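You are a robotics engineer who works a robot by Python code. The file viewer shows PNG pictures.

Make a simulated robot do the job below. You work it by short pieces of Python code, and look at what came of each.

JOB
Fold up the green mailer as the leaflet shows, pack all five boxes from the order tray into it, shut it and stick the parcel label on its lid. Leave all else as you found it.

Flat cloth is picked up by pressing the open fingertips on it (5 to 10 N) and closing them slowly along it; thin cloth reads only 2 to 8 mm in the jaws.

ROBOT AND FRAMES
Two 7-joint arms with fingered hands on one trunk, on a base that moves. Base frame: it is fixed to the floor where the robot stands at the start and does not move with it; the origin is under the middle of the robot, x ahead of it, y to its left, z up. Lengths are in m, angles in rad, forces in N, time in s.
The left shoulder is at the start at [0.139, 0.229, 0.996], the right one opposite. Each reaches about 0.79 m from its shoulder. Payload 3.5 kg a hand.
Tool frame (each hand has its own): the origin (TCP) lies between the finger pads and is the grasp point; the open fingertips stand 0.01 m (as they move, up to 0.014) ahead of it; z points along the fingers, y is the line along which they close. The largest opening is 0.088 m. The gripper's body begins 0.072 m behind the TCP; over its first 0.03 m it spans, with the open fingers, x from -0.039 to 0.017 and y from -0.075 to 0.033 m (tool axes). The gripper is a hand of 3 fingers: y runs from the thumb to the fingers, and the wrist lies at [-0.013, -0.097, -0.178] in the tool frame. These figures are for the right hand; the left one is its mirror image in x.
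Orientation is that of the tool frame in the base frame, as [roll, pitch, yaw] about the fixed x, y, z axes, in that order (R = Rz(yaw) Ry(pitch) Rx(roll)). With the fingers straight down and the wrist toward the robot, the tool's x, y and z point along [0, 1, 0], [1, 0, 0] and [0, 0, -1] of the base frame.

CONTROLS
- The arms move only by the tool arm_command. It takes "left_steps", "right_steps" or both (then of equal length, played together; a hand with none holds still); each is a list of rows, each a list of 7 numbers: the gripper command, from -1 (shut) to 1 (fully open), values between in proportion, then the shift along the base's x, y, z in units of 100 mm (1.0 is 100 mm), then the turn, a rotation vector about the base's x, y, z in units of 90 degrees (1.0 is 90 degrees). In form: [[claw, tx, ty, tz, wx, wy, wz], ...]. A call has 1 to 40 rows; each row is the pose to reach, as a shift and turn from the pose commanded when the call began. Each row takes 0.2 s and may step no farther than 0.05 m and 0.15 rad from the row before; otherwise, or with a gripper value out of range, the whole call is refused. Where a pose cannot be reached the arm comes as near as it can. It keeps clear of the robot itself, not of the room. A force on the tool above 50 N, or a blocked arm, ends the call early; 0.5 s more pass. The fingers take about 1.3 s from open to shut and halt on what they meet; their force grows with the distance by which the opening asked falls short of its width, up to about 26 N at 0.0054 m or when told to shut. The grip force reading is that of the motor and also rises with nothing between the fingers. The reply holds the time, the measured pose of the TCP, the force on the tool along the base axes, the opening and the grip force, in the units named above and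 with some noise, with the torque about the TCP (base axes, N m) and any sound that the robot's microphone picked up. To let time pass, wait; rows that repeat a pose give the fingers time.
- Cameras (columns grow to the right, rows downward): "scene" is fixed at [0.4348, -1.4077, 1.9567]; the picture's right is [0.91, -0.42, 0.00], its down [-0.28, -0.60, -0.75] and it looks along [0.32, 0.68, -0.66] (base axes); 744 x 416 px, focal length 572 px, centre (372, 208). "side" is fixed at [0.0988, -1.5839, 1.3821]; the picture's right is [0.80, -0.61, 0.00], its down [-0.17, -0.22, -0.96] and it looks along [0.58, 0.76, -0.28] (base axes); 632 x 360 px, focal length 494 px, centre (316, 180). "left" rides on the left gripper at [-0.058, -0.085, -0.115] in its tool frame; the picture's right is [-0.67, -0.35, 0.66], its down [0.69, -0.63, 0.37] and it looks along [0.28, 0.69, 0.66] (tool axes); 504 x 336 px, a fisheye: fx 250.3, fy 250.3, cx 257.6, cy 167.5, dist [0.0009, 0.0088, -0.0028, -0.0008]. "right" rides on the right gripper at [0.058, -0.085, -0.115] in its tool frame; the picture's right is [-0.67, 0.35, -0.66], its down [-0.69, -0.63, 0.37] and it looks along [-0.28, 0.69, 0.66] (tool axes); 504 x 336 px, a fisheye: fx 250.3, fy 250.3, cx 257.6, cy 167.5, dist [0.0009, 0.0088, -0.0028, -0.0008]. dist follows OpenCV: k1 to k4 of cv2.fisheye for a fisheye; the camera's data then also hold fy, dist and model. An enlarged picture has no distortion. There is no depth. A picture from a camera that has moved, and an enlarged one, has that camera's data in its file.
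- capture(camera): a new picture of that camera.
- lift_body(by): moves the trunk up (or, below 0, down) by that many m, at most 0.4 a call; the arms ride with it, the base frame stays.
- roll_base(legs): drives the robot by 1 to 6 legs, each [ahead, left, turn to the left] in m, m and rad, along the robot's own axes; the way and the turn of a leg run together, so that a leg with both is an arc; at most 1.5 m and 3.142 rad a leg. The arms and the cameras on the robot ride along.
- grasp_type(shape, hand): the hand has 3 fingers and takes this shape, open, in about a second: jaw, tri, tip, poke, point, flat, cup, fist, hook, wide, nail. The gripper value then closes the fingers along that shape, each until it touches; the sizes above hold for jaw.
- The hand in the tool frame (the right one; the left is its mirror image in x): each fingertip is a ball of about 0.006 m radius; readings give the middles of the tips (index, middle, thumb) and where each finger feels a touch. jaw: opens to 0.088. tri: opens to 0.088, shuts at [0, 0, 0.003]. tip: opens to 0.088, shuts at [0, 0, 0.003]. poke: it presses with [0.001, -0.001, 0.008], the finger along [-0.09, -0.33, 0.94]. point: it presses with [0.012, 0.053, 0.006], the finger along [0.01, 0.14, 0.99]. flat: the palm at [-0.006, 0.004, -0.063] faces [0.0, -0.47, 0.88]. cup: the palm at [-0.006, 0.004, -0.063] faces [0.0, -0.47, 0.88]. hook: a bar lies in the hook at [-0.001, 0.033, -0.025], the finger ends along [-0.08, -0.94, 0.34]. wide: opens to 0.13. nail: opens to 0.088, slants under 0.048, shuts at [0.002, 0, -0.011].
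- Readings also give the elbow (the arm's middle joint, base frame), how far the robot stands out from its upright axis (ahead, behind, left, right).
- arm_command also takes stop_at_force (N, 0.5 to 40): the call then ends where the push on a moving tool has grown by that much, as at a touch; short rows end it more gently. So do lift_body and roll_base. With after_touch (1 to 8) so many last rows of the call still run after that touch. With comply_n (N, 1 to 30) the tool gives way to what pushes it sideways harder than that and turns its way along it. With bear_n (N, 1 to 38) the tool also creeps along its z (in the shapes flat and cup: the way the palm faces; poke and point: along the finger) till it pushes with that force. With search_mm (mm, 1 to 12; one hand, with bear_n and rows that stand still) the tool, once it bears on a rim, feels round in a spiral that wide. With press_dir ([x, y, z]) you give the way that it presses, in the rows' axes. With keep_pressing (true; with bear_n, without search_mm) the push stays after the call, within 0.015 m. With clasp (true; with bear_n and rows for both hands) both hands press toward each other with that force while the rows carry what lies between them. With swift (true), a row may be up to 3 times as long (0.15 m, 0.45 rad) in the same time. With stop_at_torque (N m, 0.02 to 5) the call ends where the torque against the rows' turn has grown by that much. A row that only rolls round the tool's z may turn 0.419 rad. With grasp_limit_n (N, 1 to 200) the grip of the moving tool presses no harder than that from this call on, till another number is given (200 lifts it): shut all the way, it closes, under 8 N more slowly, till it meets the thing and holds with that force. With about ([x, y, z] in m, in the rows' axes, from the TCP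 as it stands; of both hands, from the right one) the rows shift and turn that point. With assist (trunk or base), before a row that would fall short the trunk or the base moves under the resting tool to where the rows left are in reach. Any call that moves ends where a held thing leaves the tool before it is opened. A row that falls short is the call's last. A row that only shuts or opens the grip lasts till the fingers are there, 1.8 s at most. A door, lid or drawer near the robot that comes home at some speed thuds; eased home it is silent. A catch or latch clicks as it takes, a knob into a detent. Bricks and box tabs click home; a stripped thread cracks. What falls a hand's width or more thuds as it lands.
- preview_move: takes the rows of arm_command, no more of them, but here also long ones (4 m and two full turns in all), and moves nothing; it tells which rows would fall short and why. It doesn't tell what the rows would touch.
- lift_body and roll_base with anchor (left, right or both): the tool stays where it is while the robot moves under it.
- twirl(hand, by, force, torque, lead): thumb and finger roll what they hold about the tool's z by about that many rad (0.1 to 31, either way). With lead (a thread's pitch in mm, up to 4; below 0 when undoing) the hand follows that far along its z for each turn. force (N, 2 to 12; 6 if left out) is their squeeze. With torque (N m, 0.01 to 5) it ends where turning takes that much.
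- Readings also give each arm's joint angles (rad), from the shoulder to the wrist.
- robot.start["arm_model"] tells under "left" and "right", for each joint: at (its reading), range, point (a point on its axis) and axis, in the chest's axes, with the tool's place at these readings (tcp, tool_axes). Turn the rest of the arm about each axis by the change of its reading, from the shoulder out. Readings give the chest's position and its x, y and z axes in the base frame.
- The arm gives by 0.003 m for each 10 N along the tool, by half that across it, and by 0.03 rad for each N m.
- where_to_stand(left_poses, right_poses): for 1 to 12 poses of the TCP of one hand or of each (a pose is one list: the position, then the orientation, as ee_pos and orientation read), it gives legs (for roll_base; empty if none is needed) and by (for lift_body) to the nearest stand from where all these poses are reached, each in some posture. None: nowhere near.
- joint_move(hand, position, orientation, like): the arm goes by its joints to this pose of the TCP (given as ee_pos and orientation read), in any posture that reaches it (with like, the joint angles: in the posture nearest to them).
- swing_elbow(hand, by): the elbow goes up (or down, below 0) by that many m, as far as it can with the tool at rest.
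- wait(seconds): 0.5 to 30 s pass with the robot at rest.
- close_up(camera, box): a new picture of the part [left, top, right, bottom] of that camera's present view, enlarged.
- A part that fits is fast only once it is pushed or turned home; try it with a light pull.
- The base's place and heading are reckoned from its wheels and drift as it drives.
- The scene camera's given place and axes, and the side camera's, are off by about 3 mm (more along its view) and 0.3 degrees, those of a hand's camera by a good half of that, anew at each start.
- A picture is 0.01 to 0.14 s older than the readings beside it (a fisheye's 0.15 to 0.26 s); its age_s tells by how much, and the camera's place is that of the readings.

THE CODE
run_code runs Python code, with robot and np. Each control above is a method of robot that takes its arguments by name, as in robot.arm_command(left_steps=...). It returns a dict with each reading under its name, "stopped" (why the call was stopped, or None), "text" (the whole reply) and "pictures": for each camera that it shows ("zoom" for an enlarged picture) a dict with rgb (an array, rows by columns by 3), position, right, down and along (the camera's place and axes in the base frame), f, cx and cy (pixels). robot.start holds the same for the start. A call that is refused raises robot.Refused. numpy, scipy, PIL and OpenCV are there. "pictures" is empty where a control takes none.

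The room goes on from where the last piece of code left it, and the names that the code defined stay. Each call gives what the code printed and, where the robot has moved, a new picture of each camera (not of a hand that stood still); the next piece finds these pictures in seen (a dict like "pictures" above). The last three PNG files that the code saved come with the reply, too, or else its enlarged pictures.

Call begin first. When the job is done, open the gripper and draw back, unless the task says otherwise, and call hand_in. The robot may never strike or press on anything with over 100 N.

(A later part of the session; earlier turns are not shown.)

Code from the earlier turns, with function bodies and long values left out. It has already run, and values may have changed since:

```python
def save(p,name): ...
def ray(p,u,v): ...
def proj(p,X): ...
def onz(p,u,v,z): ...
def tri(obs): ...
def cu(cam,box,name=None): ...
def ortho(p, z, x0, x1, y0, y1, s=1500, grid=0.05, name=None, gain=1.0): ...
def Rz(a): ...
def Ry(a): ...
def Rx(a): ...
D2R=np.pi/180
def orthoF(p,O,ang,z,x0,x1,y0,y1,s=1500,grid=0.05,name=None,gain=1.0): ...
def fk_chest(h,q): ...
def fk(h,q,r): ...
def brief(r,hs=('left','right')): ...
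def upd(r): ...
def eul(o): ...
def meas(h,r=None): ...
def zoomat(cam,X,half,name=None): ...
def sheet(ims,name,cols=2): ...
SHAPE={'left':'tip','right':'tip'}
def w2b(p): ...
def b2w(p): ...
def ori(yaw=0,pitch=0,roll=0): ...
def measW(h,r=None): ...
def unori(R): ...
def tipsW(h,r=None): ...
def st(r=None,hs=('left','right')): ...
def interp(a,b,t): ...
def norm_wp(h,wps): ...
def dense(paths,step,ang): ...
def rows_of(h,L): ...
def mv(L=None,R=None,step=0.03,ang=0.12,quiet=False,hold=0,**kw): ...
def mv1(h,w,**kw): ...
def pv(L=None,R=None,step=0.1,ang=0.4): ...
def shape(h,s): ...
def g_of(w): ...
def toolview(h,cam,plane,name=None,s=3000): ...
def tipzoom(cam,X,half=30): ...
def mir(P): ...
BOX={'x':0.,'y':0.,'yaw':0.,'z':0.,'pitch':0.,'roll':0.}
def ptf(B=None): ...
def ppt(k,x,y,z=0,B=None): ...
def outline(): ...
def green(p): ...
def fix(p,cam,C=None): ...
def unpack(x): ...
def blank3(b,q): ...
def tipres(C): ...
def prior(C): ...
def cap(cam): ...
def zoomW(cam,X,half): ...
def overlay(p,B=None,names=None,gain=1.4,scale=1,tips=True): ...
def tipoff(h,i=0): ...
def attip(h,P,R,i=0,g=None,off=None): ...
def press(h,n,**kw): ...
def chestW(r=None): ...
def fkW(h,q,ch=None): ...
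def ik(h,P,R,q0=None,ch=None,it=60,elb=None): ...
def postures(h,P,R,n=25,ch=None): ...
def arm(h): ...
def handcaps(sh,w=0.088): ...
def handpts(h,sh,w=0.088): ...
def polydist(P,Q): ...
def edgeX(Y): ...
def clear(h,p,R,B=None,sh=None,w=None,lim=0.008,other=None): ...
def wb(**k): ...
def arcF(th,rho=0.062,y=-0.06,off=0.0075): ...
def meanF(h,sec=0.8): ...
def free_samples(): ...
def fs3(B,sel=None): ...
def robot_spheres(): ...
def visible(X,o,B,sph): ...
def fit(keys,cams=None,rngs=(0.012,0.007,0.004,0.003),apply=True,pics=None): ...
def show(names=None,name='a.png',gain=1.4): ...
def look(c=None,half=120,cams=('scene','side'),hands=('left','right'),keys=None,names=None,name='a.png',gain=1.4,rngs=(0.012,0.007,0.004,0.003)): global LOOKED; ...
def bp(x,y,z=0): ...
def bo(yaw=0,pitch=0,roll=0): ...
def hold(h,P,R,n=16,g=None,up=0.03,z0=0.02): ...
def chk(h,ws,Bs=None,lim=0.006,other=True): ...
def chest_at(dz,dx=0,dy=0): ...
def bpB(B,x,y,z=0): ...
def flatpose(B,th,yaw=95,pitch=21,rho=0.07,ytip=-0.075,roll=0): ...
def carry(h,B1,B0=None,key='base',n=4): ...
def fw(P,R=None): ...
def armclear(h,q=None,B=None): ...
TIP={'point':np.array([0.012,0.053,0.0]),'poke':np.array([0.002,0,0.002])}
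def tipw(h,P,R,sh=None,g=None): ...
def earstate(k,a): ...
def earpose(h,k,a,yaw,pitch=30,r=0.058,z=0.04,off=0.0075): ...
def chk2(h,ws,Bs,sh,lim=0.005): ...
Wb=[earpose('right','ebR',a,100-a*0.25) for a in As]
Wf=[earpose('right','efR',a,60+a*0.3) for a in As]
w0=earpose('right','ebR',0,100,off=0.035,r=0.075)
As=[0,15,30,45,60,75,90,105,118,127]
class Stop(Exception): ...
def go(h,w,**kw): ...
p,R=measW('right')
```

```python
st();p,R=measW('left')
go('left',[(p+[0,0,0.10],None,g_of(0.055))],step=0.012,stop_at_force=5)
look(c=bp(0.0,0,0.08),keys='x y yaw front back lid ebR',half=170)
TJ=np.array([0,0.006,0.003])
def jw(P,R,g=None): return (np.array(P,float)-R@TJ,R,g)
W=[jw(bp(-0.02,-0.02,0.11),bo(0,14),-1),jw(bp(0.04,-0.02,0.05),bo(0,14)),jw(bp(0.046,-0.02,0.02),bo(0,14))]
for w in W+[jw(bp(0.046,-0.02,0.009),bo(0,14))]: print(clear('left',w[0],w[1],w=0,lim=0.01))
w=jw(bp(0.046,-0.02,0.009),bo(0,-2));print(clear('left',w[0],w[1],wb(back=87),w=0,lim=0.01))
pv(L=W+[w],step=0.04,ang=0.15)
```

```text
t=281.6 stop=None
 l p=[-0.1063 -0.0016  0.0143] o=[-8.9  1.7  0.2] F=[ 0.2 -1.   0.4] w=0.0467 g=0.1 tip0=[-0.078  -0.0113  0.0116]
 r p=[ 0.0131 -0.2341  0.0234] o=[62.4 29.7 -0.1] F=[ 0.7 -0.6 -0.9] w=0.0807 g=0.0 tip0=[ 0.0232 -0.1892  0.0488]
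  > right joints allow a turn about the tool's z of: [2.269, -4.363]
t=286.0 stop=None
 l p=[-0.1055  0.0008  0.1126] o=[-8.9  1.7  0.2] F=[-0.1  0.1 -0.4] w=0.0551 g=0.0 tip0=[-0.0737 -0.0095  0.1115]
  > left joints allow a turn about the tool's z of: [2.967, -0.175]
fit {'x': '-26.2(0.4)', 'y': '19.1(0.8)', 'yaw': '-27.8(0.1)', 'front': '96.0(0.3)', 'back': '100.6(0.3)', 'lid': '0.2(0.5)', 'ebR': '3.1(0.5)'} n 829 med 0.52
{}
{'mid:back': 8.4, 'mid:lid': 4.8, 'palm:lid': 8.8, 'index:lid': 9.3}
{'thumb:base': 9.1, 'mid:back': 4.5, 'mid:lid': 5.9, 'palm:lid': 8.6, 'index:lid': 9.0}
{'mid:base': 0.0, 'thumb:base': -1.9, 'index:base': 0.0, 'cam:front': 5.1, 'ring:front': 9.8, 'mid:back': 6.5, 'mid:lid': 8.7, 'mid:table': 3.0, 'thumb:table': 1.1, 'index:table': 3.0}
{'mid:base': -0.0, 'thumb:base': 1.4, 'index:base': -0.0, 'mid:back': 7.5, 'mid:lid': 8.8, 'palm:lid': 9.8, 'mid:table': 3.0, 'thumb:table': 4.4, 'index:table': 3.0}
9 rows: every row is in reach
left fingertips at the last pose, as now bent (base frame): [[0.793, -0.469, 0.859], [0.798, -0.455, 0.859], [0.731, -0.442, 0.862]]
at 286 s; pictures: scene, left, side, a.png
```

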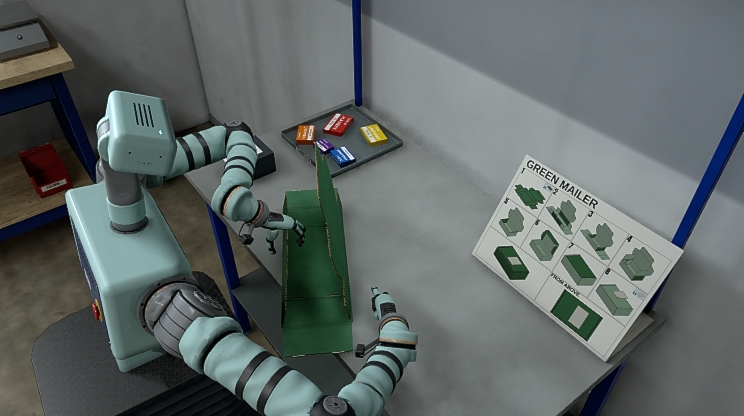

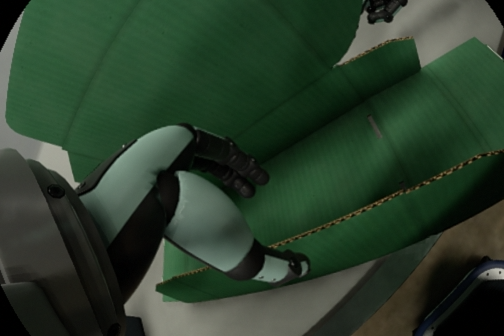

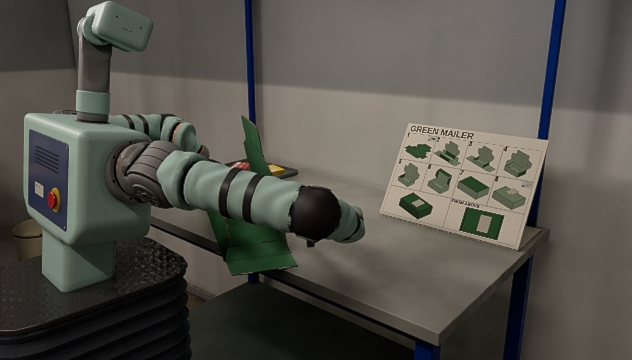

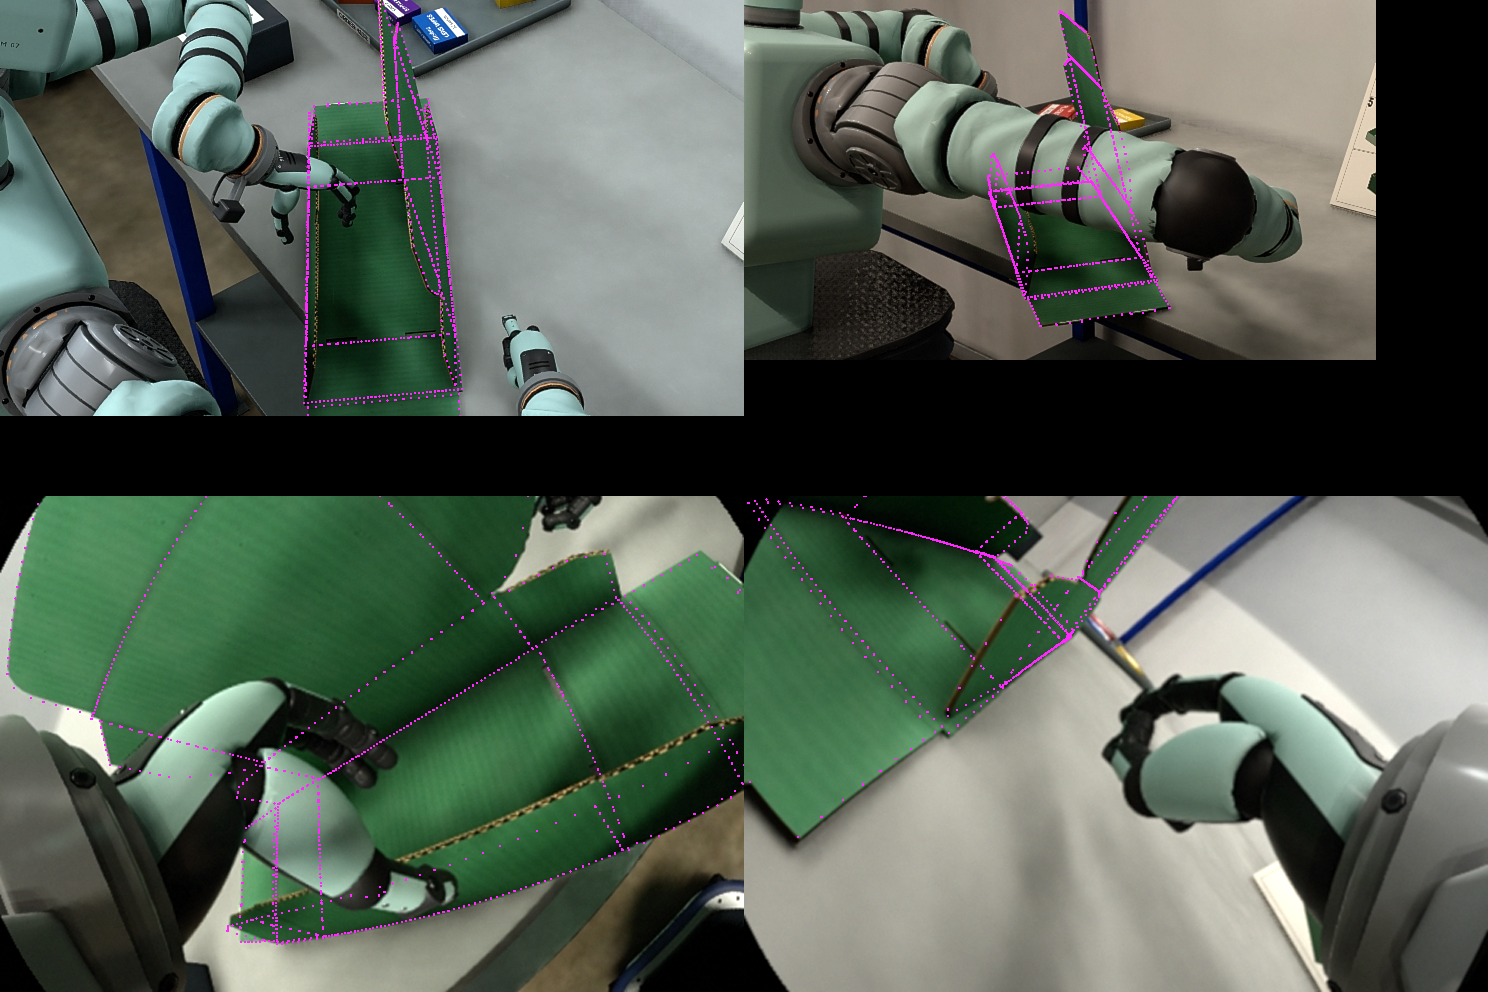

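```python
W=[jw(bp(-0.02,-0.02,0.11),bo(0,12),-1),jw(bp(0.042,-0.02,0.05),bo(0,12)),jw(bp(0.050,-0.02,0.02),bo(0,12))]
go('left',W[:1],hold=2,grasp_limit_n=10,quiet=True);go('left',W[1:],step=0.015,quiet=True)
mv(L=[jw(bp(0.050,-0.02,0.003),bo(0,12))],step=0.003,stop_at_force=3)
press('left',8)
P=tipsW('left')[:2].mean(0);P[2]-=0.001
r=upd(robot.arm_command(left_steps=rows_of('left',[jw(P,bo(0,a),-1) for a in np.linspace(11,-6,9)]),bear_n=12,press_dir=[0,0,-1],keep_pressing=True));st(r,['left'])
press('left',18)
BOX.update(back=89)
look(c=bp(0.0,0,0.08),keys='x y yaw front back lid ebR',half=170,rngs=(0.02,0.012,0.007,0.004))
```

```text
t=291.4 stop=stopped in row 5 (left hand): the force on the tool changed by as much as was asked; the commanded pose now lies on the row's line, as far along as the tool got
 l p=[ 0.0055 -0.0206  0.0132] o=[-27.8  12.    0.1] F=[ 0.5 -0.6  0.4] w=0.0000 g=9.8 tip0=[ 0.0059 -0.0255  0.0105]
  > left joints allow a turn about the tool's z of: [5.061, -1.222]
  > stopped in row 5 (left hand): the force on the tool changed by as much as was asked; the commanded pose now lies on the row's line, as far along as the tool got
t=293.4 stop=None
 l p=[ 0.0046 -0.0193  0.0127] o=[-27.8  12.1   0.1] F=[0.  0.3 6.9] w=0.0000 g=10.3 tip0=[ 0.005  -0.0241  0.01  ]
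  > left_mean force: [-1.04, 0.8, 7.5]
  > left_still pressing with: 8
  > right_mean force: [-0.01, 0.06, -0.08]
  > left joints allow a turn about the tool's z of: [5.061, -1.222]
t=295.6 stop=None
 l p=[ 0.0049 -0.0152  0.0116] o=[-27.7  -5.6  -0.3] F=[ 3.8 -4.9 12.9] w=0.0000 g=9.8 tip0=[ 0.0051 -0.02    0.0073]
  > left_still pressing with: 12
  > left_touch: [[-0.0054, 0.003, 0.0075], [0.0092, 0.0337, -0.0671], -]
  > left joints allow a turn about the tool's z of: [2.618, -1.047]
t=297.7 stop=None
 l p=[ 0.0044 -0.0171  0.0106] o=[-27.7  -5.6  -0.5] F=[ 1.9 -3.9 18.7] w=0.0000 g=9.8 tip0=[ 0.0036 -0.0207  0.0069]
  > left_mean force: [4.12, -3.49, 16.51]
  > left_still pressing with: 18
  > left_touch: [[-0.0038, 0.0013, 0.0074], [0.0079, 0.034, -0.0673], -]
  > right_mean force: [0.15, -0.17, 0.16]
  > left joints allow a turn about the tool's z of: [2.618, -1.047]
fit {'x': '-26.3(0.4)', 'y': '21.3(0.7)', 'yaw': '-27.6(0.1)', 'front': '105.7(0.4)', 'back': '88.6(0.5)', 'lid': '-0.1(0.7)', 'ebR': '3.6(0.6)'} n 655 med 0.96
at 298 s; pictures: scene, left, side, a.png
```

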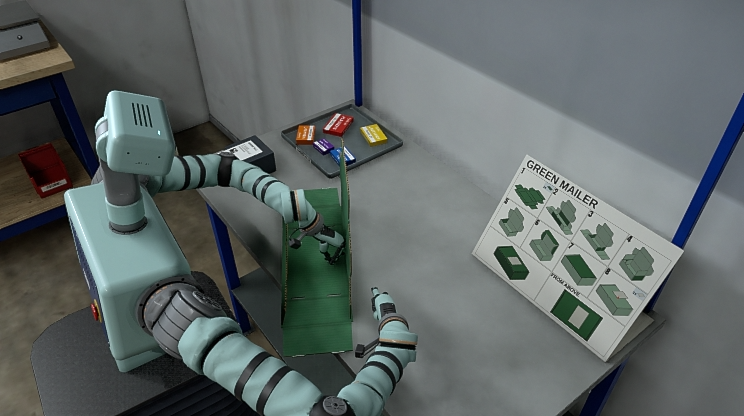

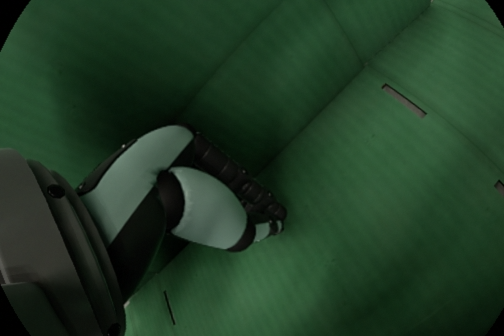

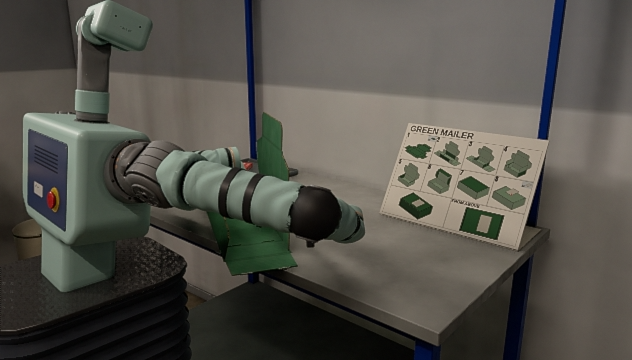

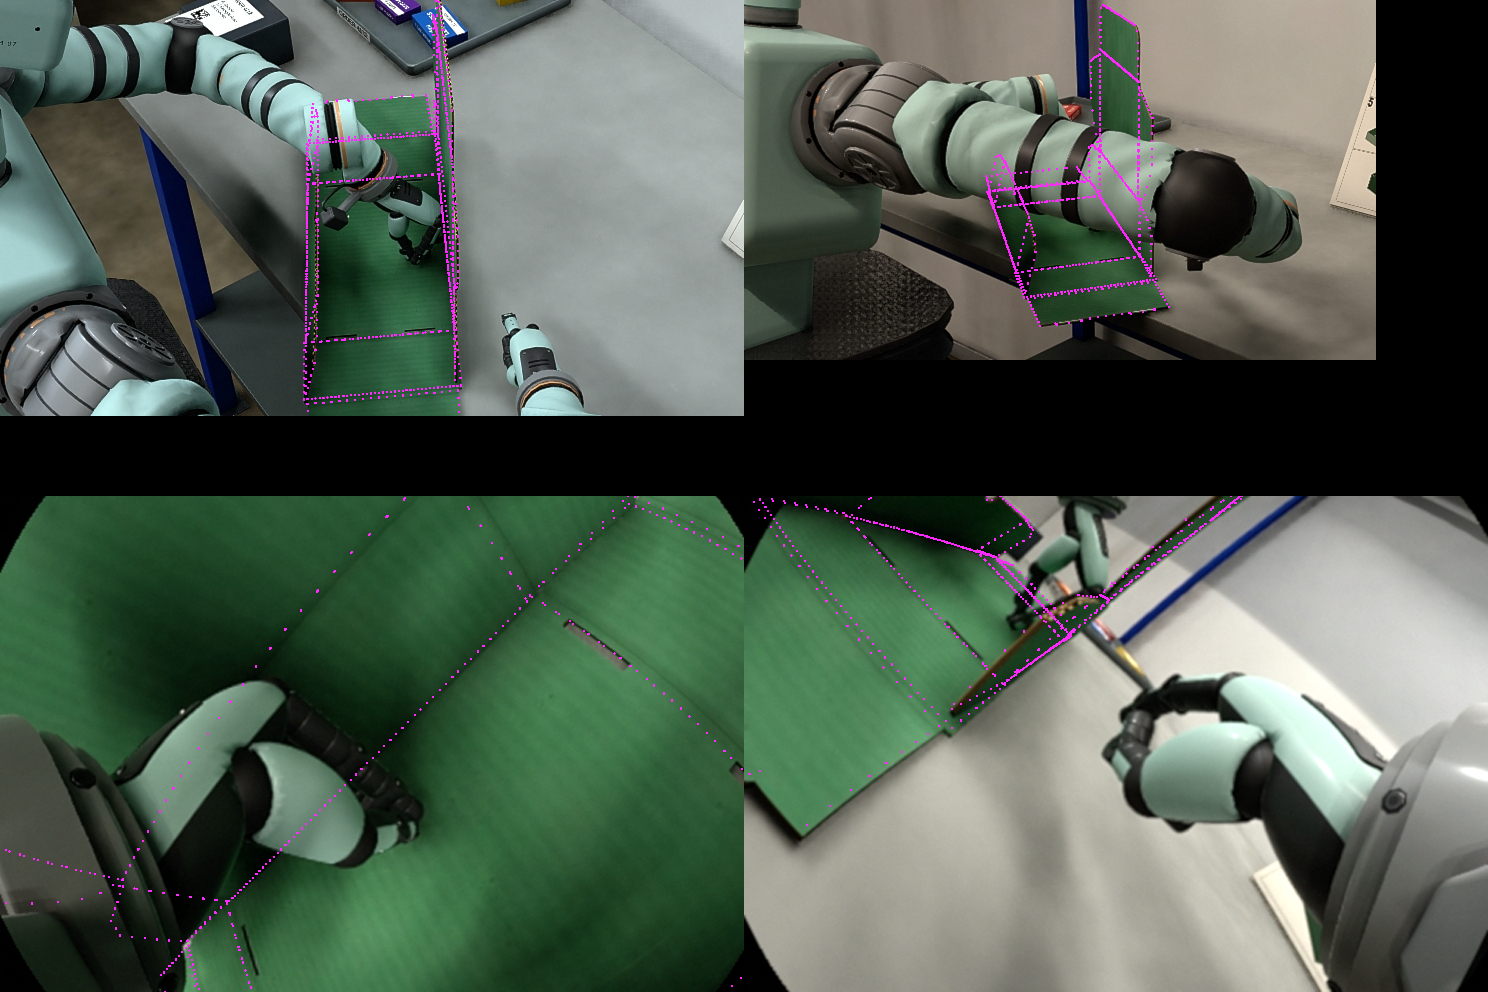

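```python
BOX.update(front=96)
def earstate(k,a): return wb(**{k:a})
def eb(a,**k): return earpose('right','ebR',a,100-a*0.25,pitch=25,z=0.03,r=0.06,**k)
chk2('right',[eb(a) for a in(3,60,128)],[wb(ebR=a) for a in(3,60,128)],'point')
go('right',[eb(0,off=0.03),eb(0,off=0.012)],step=0.015,quiet=True)
go('right',[eb(a) for a in(10,25,40)],step=0.006,stop_at_force=7);print(meanF('right'))
BOX.update(ebR=38)
look(c=bp(0.0,-0.05,0.05),keys='back ebR',half=140)
```

```text
wp 0 {'index:ebR': -0.0}
  wp 1 {'index:ebR': -0.0}
  wp 2 {'index:ebR': 0.0}
t=302.2 stop=None
 r p=[-0.0731 -0.2071  0.0111] o=[62.3 25.1  0. ] F=[-0.1 -0.6 -0.8] w=0.0000 g=0.0 tip0=[-0.0621 -0.1606  0.0329]
  > left_still pressing with: 18
  > left_touch: [[-0.0029, 0.0009, 0.0075], [0.0083, 0.0344, -0.0665], -]
  > right_touch: [[0.0162, 0.0568, 0.004], -, -]
  > right joints allow a turn about the tool's z of: [2.094, -4.189]
[ 0.27 -0.76 -0.11]
fit {'back': '88.9(0.1)', 'ebR': '42.6(0.5)'} n 565 med 0.5
at 303 s; pictures: scene, right, side, a.png
```

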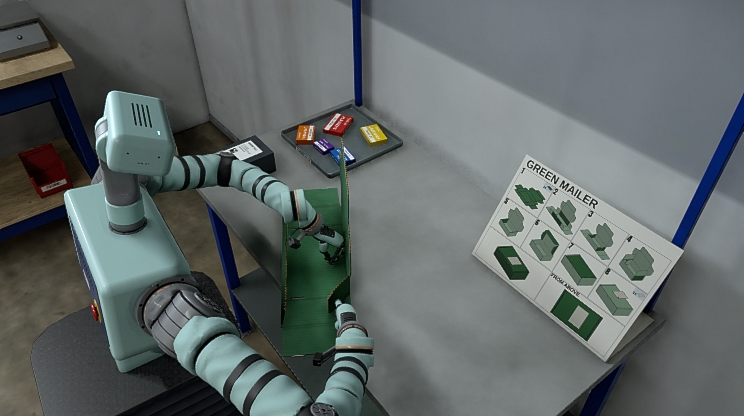

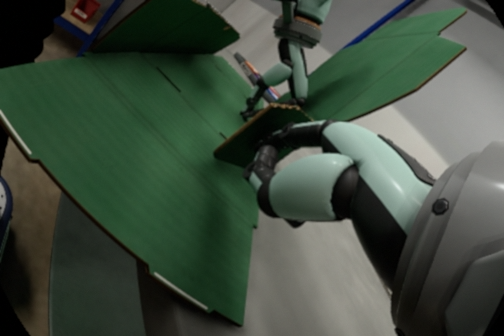

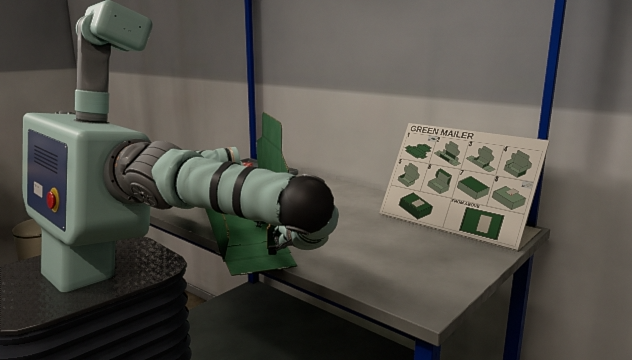

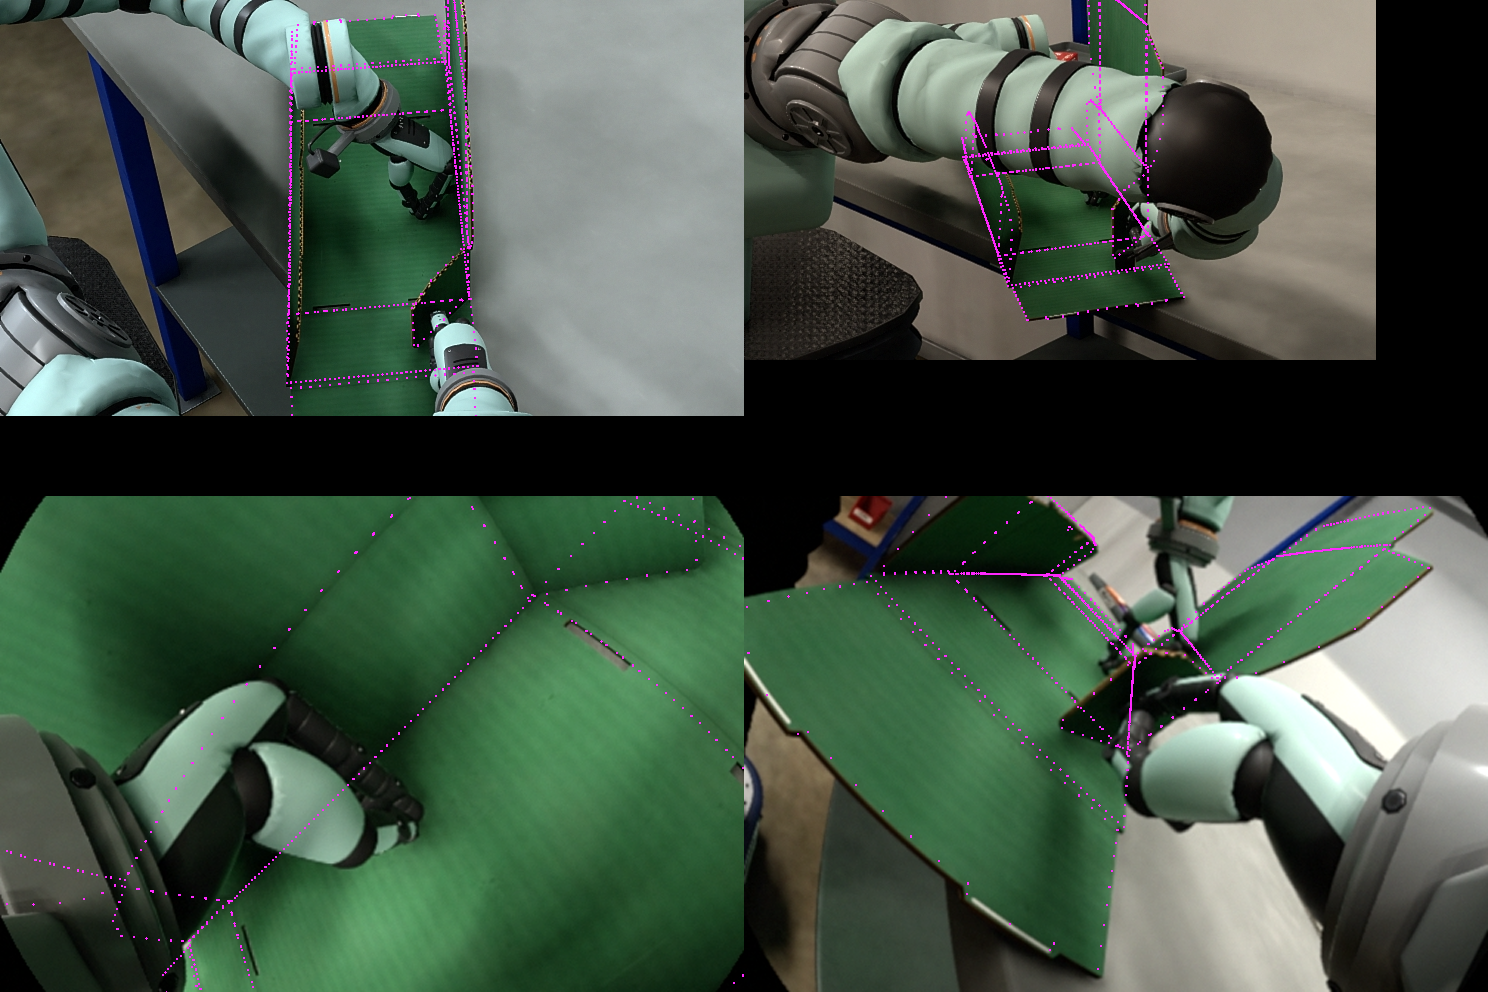

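```python
go('right',[eb(a) for a in(55,70,85,100,112,121)],step=0.008,stop_at_force=7);print(meanF('right'))
BOX.update(ebR=123)
look(c=bp(0.0,-0.05,0.05),keys='back ebR',half=140,name='b.png')
go('right',[eb(a) for a in(105,90,75)]+[eb(75,off=0.025)],step=0.012,quiet=True)
BOX.update(ebR=87)
look(c=bp(0.0,-0.05,0.05),keys='back ebR',half=140,rngs=(0.02,0.012,0.007,0.004))
```

```text
t=307.2 stop=None
 r p=[-0.0758 -0.1218  0.0108] o=[42.5 25.2 -0.1] F=[-0.7 -0.2 -0.1] w=0.0808 g=0.1 tip0=[-0.049  -0.0826  0.0325]
  > left_still pressing with: 18
  > left_touch: [[-0.0044, 0.0012, 0.006], -, -]
  > right_touch: [[0.0074, 0.0563, 0.0047], -, -]
  > right joints allow a turn about the tool's z of: [1.92, -4.014]
[-0.78 -1.   -0.09]
fit {'back': '88.8(0.1)', 'ebR': '121.5(0.5)'} n 499 med 0.53
fit {'back': '88.6(0.1)', 'ebR': '81.2(0.7)'} n 526 med 0.93
at 310 s; pictures: scene, right, side, b.png, a.png
```

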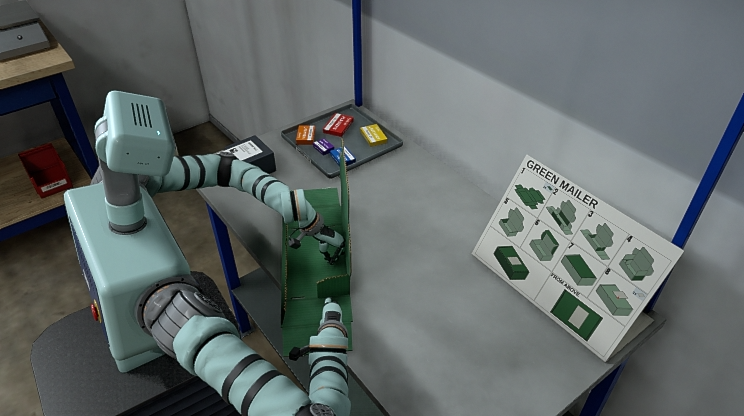

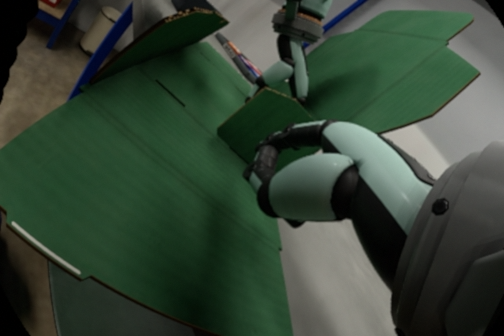

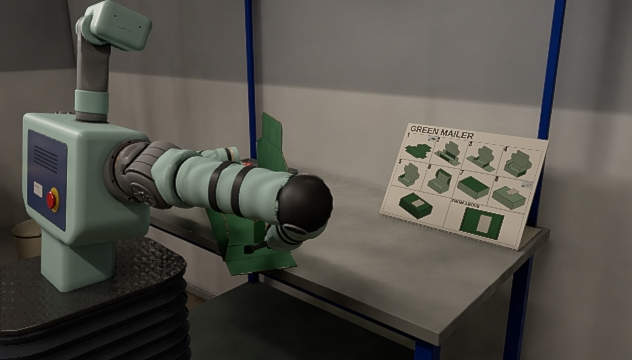

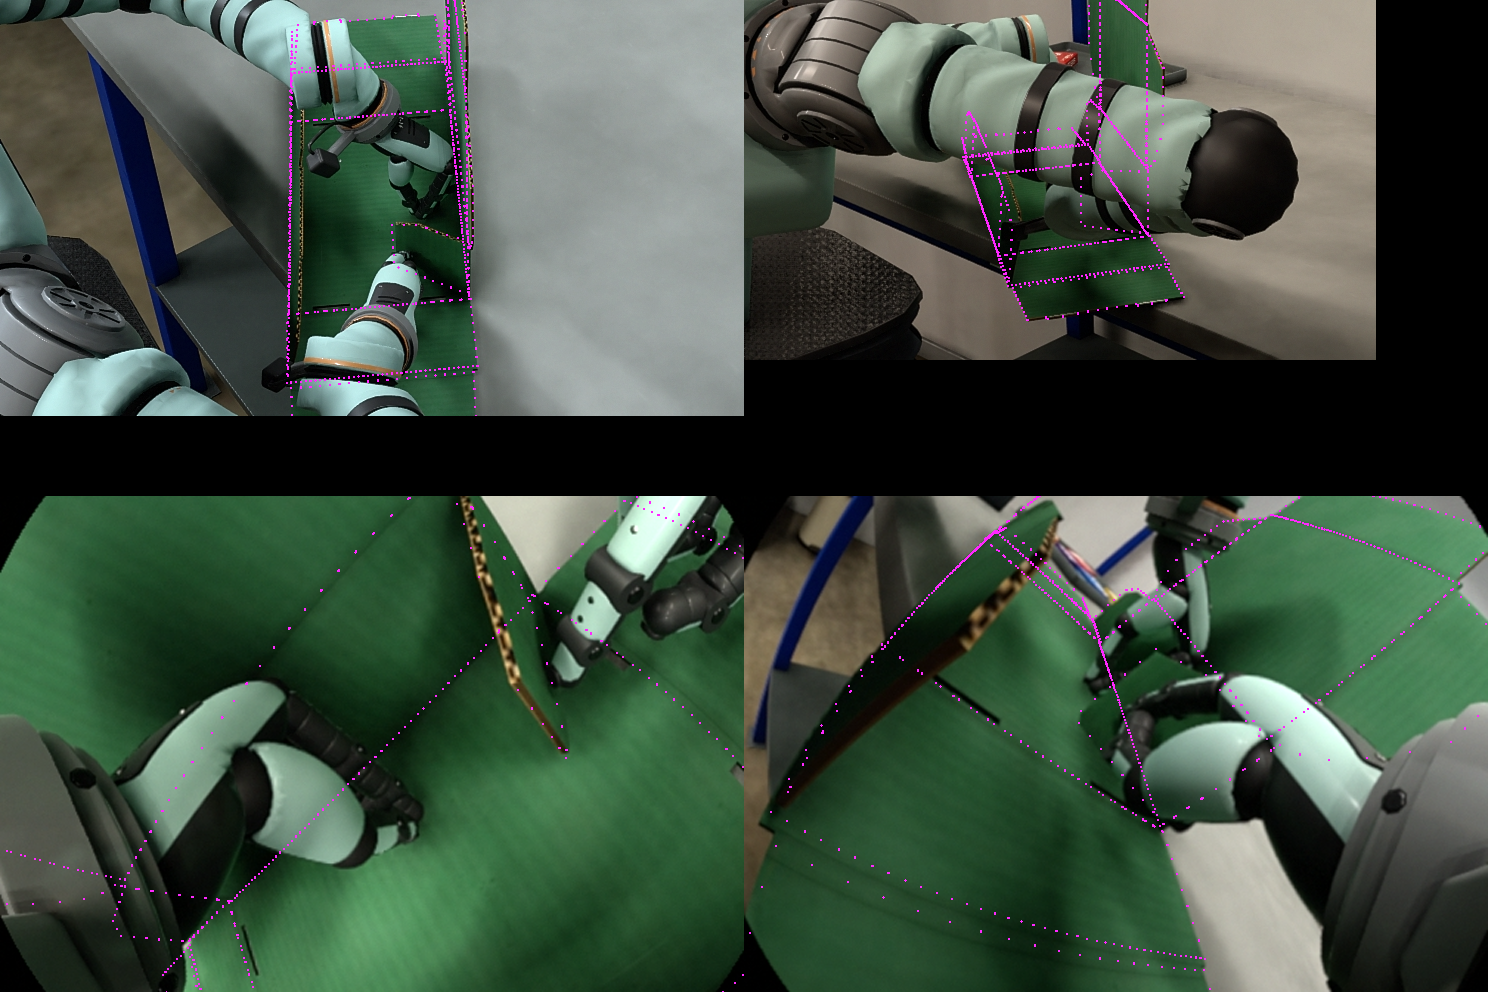

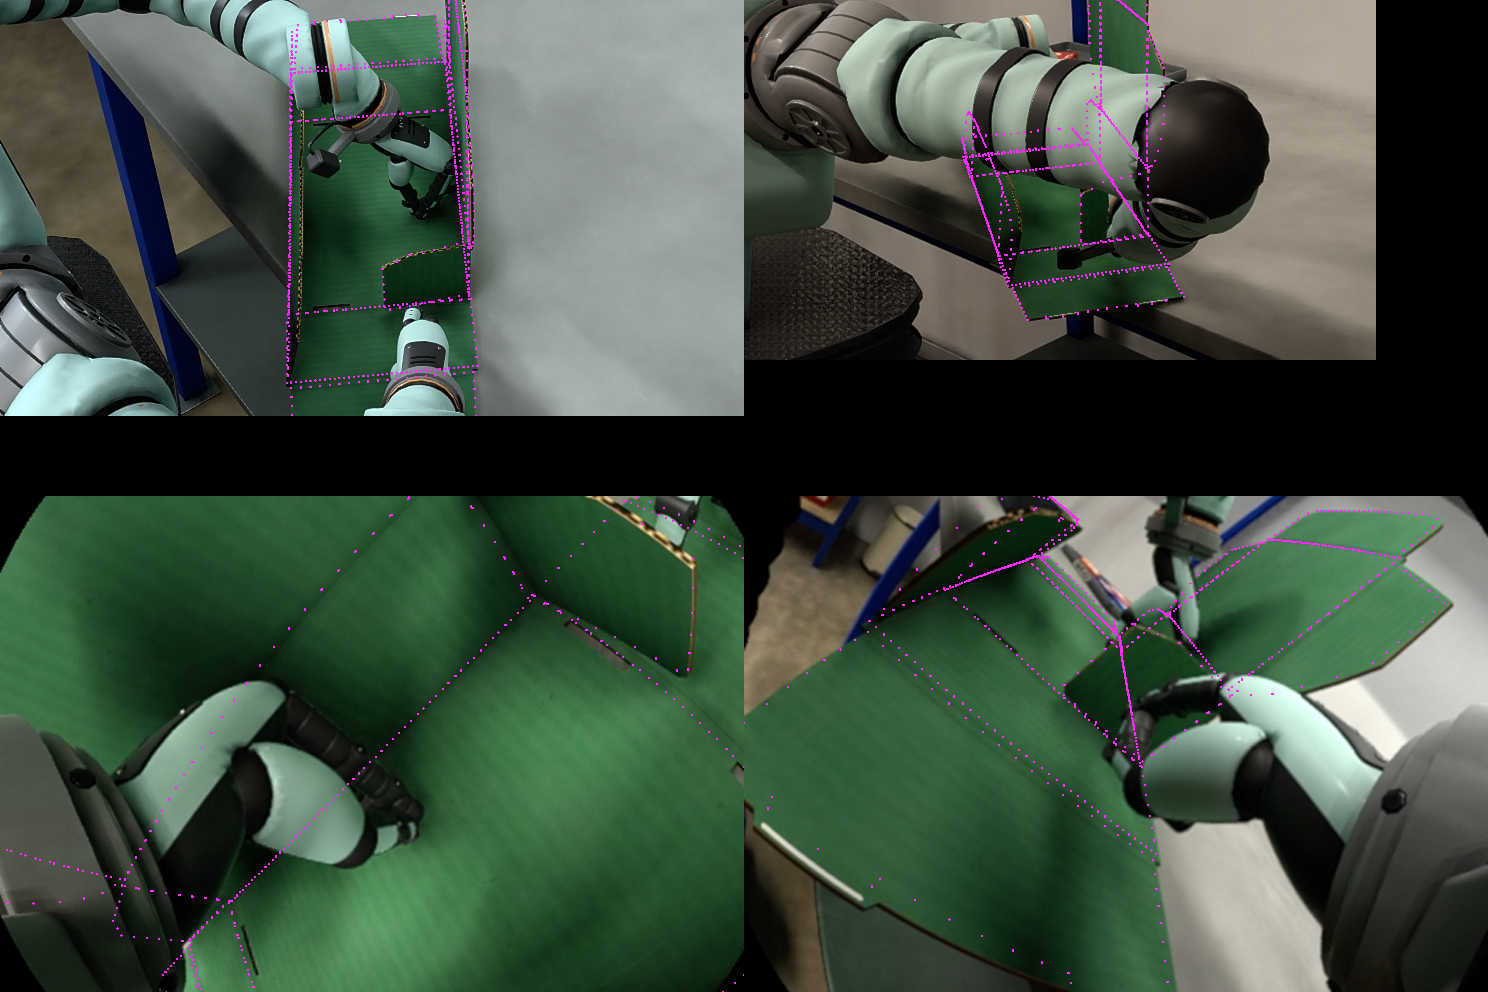

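```python
def eb(a,**k): return earpose('right','ebR',a,80,pitch=25,z=0.03,r=0.06,**k)
chk2('right',[eb(a) for a in(85,129)],[wb(ebR=a) for a in(85,129)],'point')
go('right',[eb(a) for a in(82,95,110,120,128)],step=0.008,stop_at_force=7);print(meanF('right'))
go('right',[eb(a) for a in(110,95,80)]+[eb(80,off=0.025)],step=0.012,quiet=True)
BOX.update(ebR=90)
look(c=bp(0.0,-0.05,0.05),keys='back ebR',half=140,rngs=(0.02,0.012,0.007,0.004))
```

```text
wp 0 {'index:ebR': -0.0}
  wp 1 {'index:ebR': 0.0}
t=313.4 stop=None
 r p=[-0.0606 -0.1245  0.0105] o=[52.3 24.8  0.3] F=[-1.1 -0.1 -0.1] w=0.0808 g=0.0 tip0=[-0.0414 -0.0795  0.0325]
  > left_still pressing with: 18
  > left_touch: [[-0.0036, 0.0008, 0.0063], -, -]
  > right_touch: [[0.0091, 0.0573, 0.0031], -, -]
  > right joints allow a turn about the tool's z of: [2.094, -4.538]
[-0.77 -0.02 -0.3 ]
fit {'back': '88.4(0.1)', 'ebR': '90.0(0.6)'} n 513 med 0.5
at 316 s; pictures: scene, right, side, a.png
```

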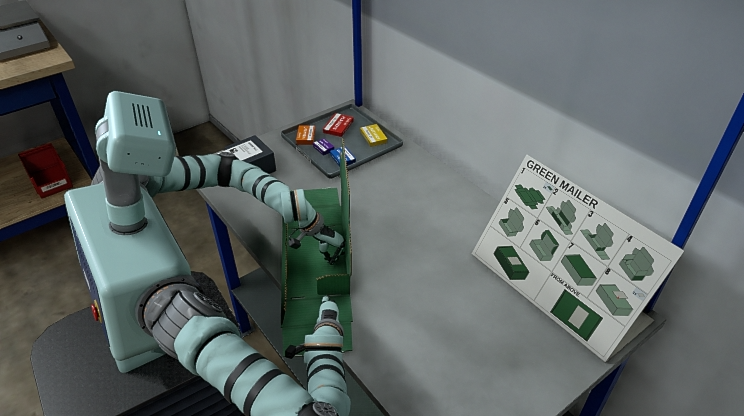

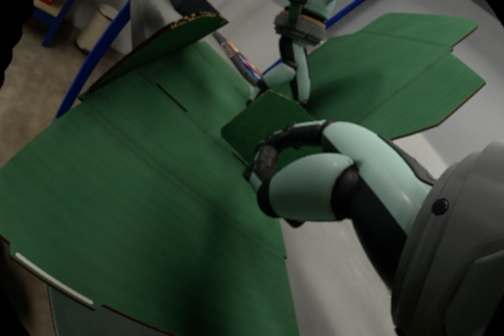

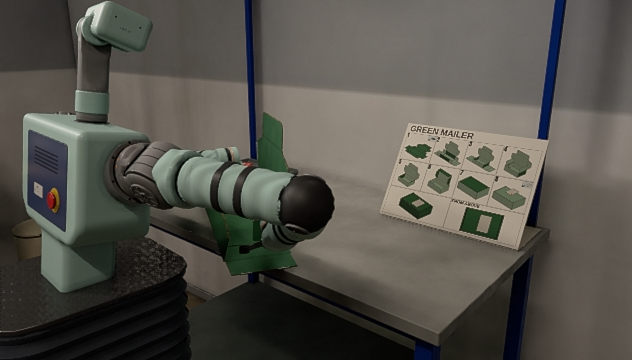

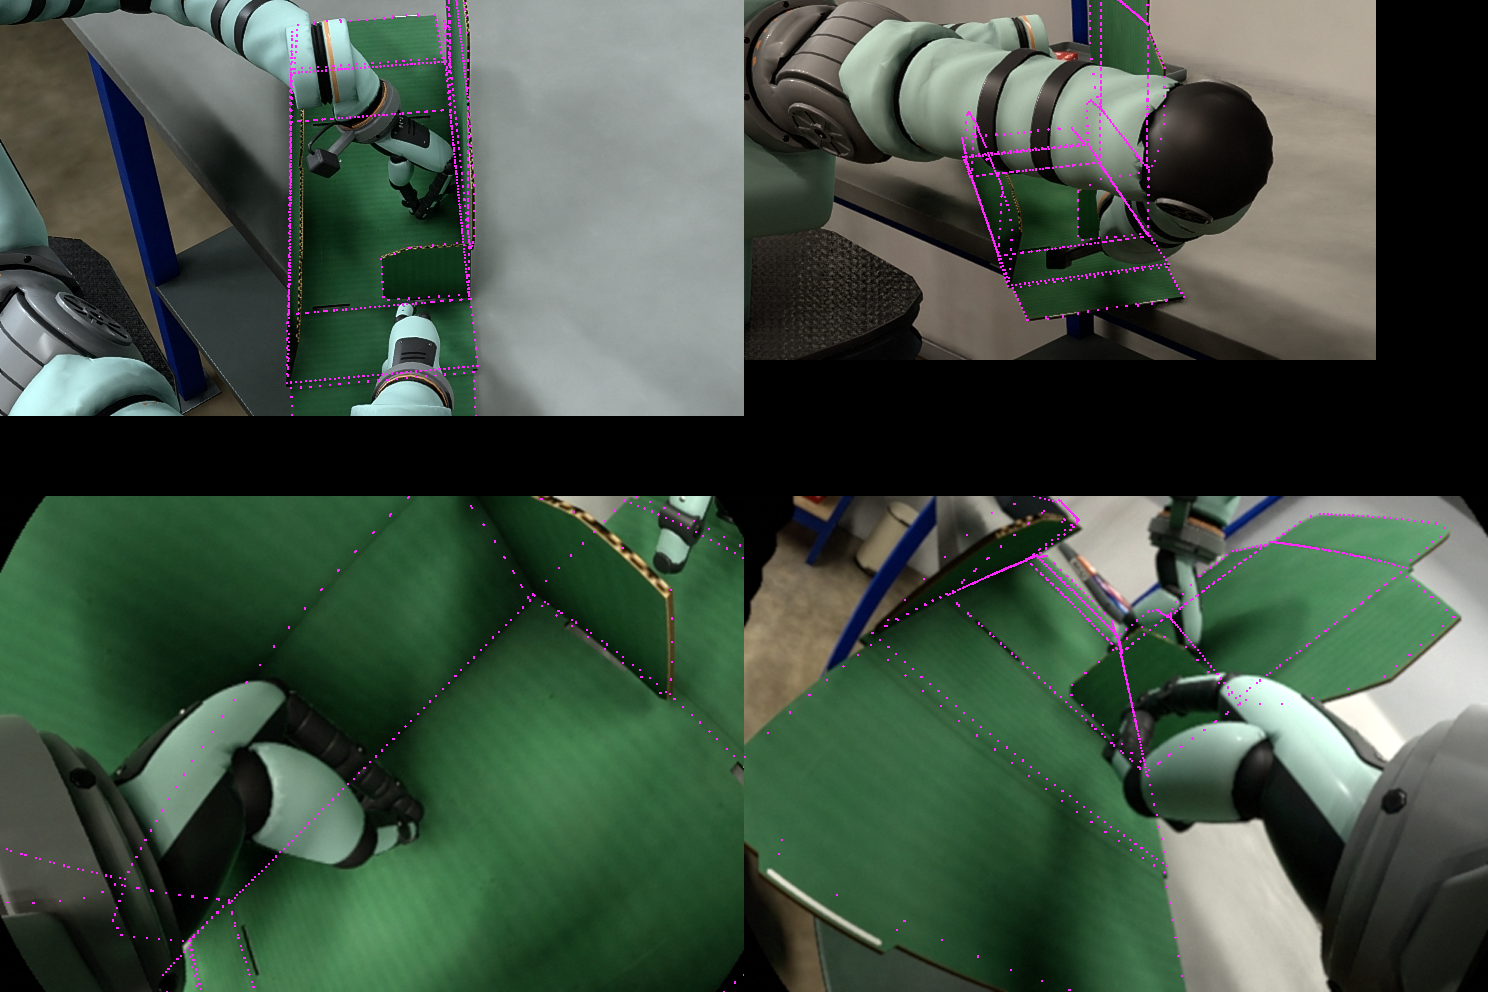

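```python
P=tipsW('left')[:2].mean(0)
go('left',[jw(P+[0,0,0.003],bo(0,8)),jw(bp(0.02,-0.01,0.06),bo(0,8)),jw(bp(-0.04,0.0,0.125),bo(0,0))],step=0.015,quiet=True)
go('right',[tipw('right',bp(0.01,-0.25,0.05),bo(85,25))],step=0.02,quiet=True)
r=upd(robot.lift_body(by=0.12,anchor='both'));st();arm('left');arm('right')
BOX.update(back=91)
look(c=bp(0.0,0,0.08),keys='x y yaw front back lid ebR efR',half=170)
def ef(a,**k): return earpose('right','efR',a,70+a*0.28,pitch=25,z=0.03,r=0.058,**k)
As=[0,20,45,70,90,110,129]
chk2('right',[ef(a) for a in As],[wb(efR=a) for a in As],'point')
W0=[tipw('right',bp(-0.06,-0.25,0.04),bo(80,25)),tipw('right',bp(-0.11,-0.235,0.035),bo(72,25)),ef(0,off=0.022)]
chk2('right',W0,[BOX]*3,'point',lim=0.01)
pv(R=W0+[ef(a) for a in As],step=0.04,ang=0.15)
```

```text
t=322.9 stop=None
 l p=[-0.07    0.0436  0.1187] o=[-27.8  -0.4   0.3] F=[ 0.3 -1.1  0.2] w=0.0000 g=10.5 tip0=[-0.0689  0.04    0.1159]
 r p=[-0.1503 -0.2526  0.028 ] o=[56.9 25.2  0.1] F=[ 0.2 -0.  -0.1] w=0.0808 g=0.1 tip0=[-0.1334 -0.2065  0.0507]
left q [ 0.876  0.702 -1.065  2.14   1.044 -1.651  1.494] elbow [-0.2031  0.3785  0.2651] trunk [-0.334, 0.12]
right q [-0.04   1.253 -0.635  1.958 -0.836  0.389  1.4  ] elbow [-0.445  -0.518   0.2978] trunk [-0.334, 0.12]
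fit {'x': '-27.8(0.3)', 'y': '20.7(0.4)', 'yaw': '-27.6(0.0)', 'front': '103.4(0.3)', 'back': '89.5(0.3)', 'lid': '-1.4(0.4)', 'ebR': '93.3(0.8)', 'efR': '-0.7(0.4)'} n 781 med 0.5
  wp 0 {'index:efR': 0.0}
  wp 1 {'index:efR': -0.0}
  wp 2 {'index:efR': -0.0}
  wp 3 {'index:efR': 0.0}
  wp 4 {'index:efR': 0.0}
  wp 5 {'index:efR': 0.0}
  wp 6 {'index:efR': -0.0, 'mid:ebR': -8.0}
  wp 0 {}
  wp 1 {}
  wp 2 {}
13 rows: every row is in reach
right fingertips at the last pose, as now bent (base frame): [[0.675, -0.5, 0.87], [0.69, -0.574, 0.889], [0.669, -0.533, 0.879]]
at 323 s; pictures: scene, right, left, side, a.png
```

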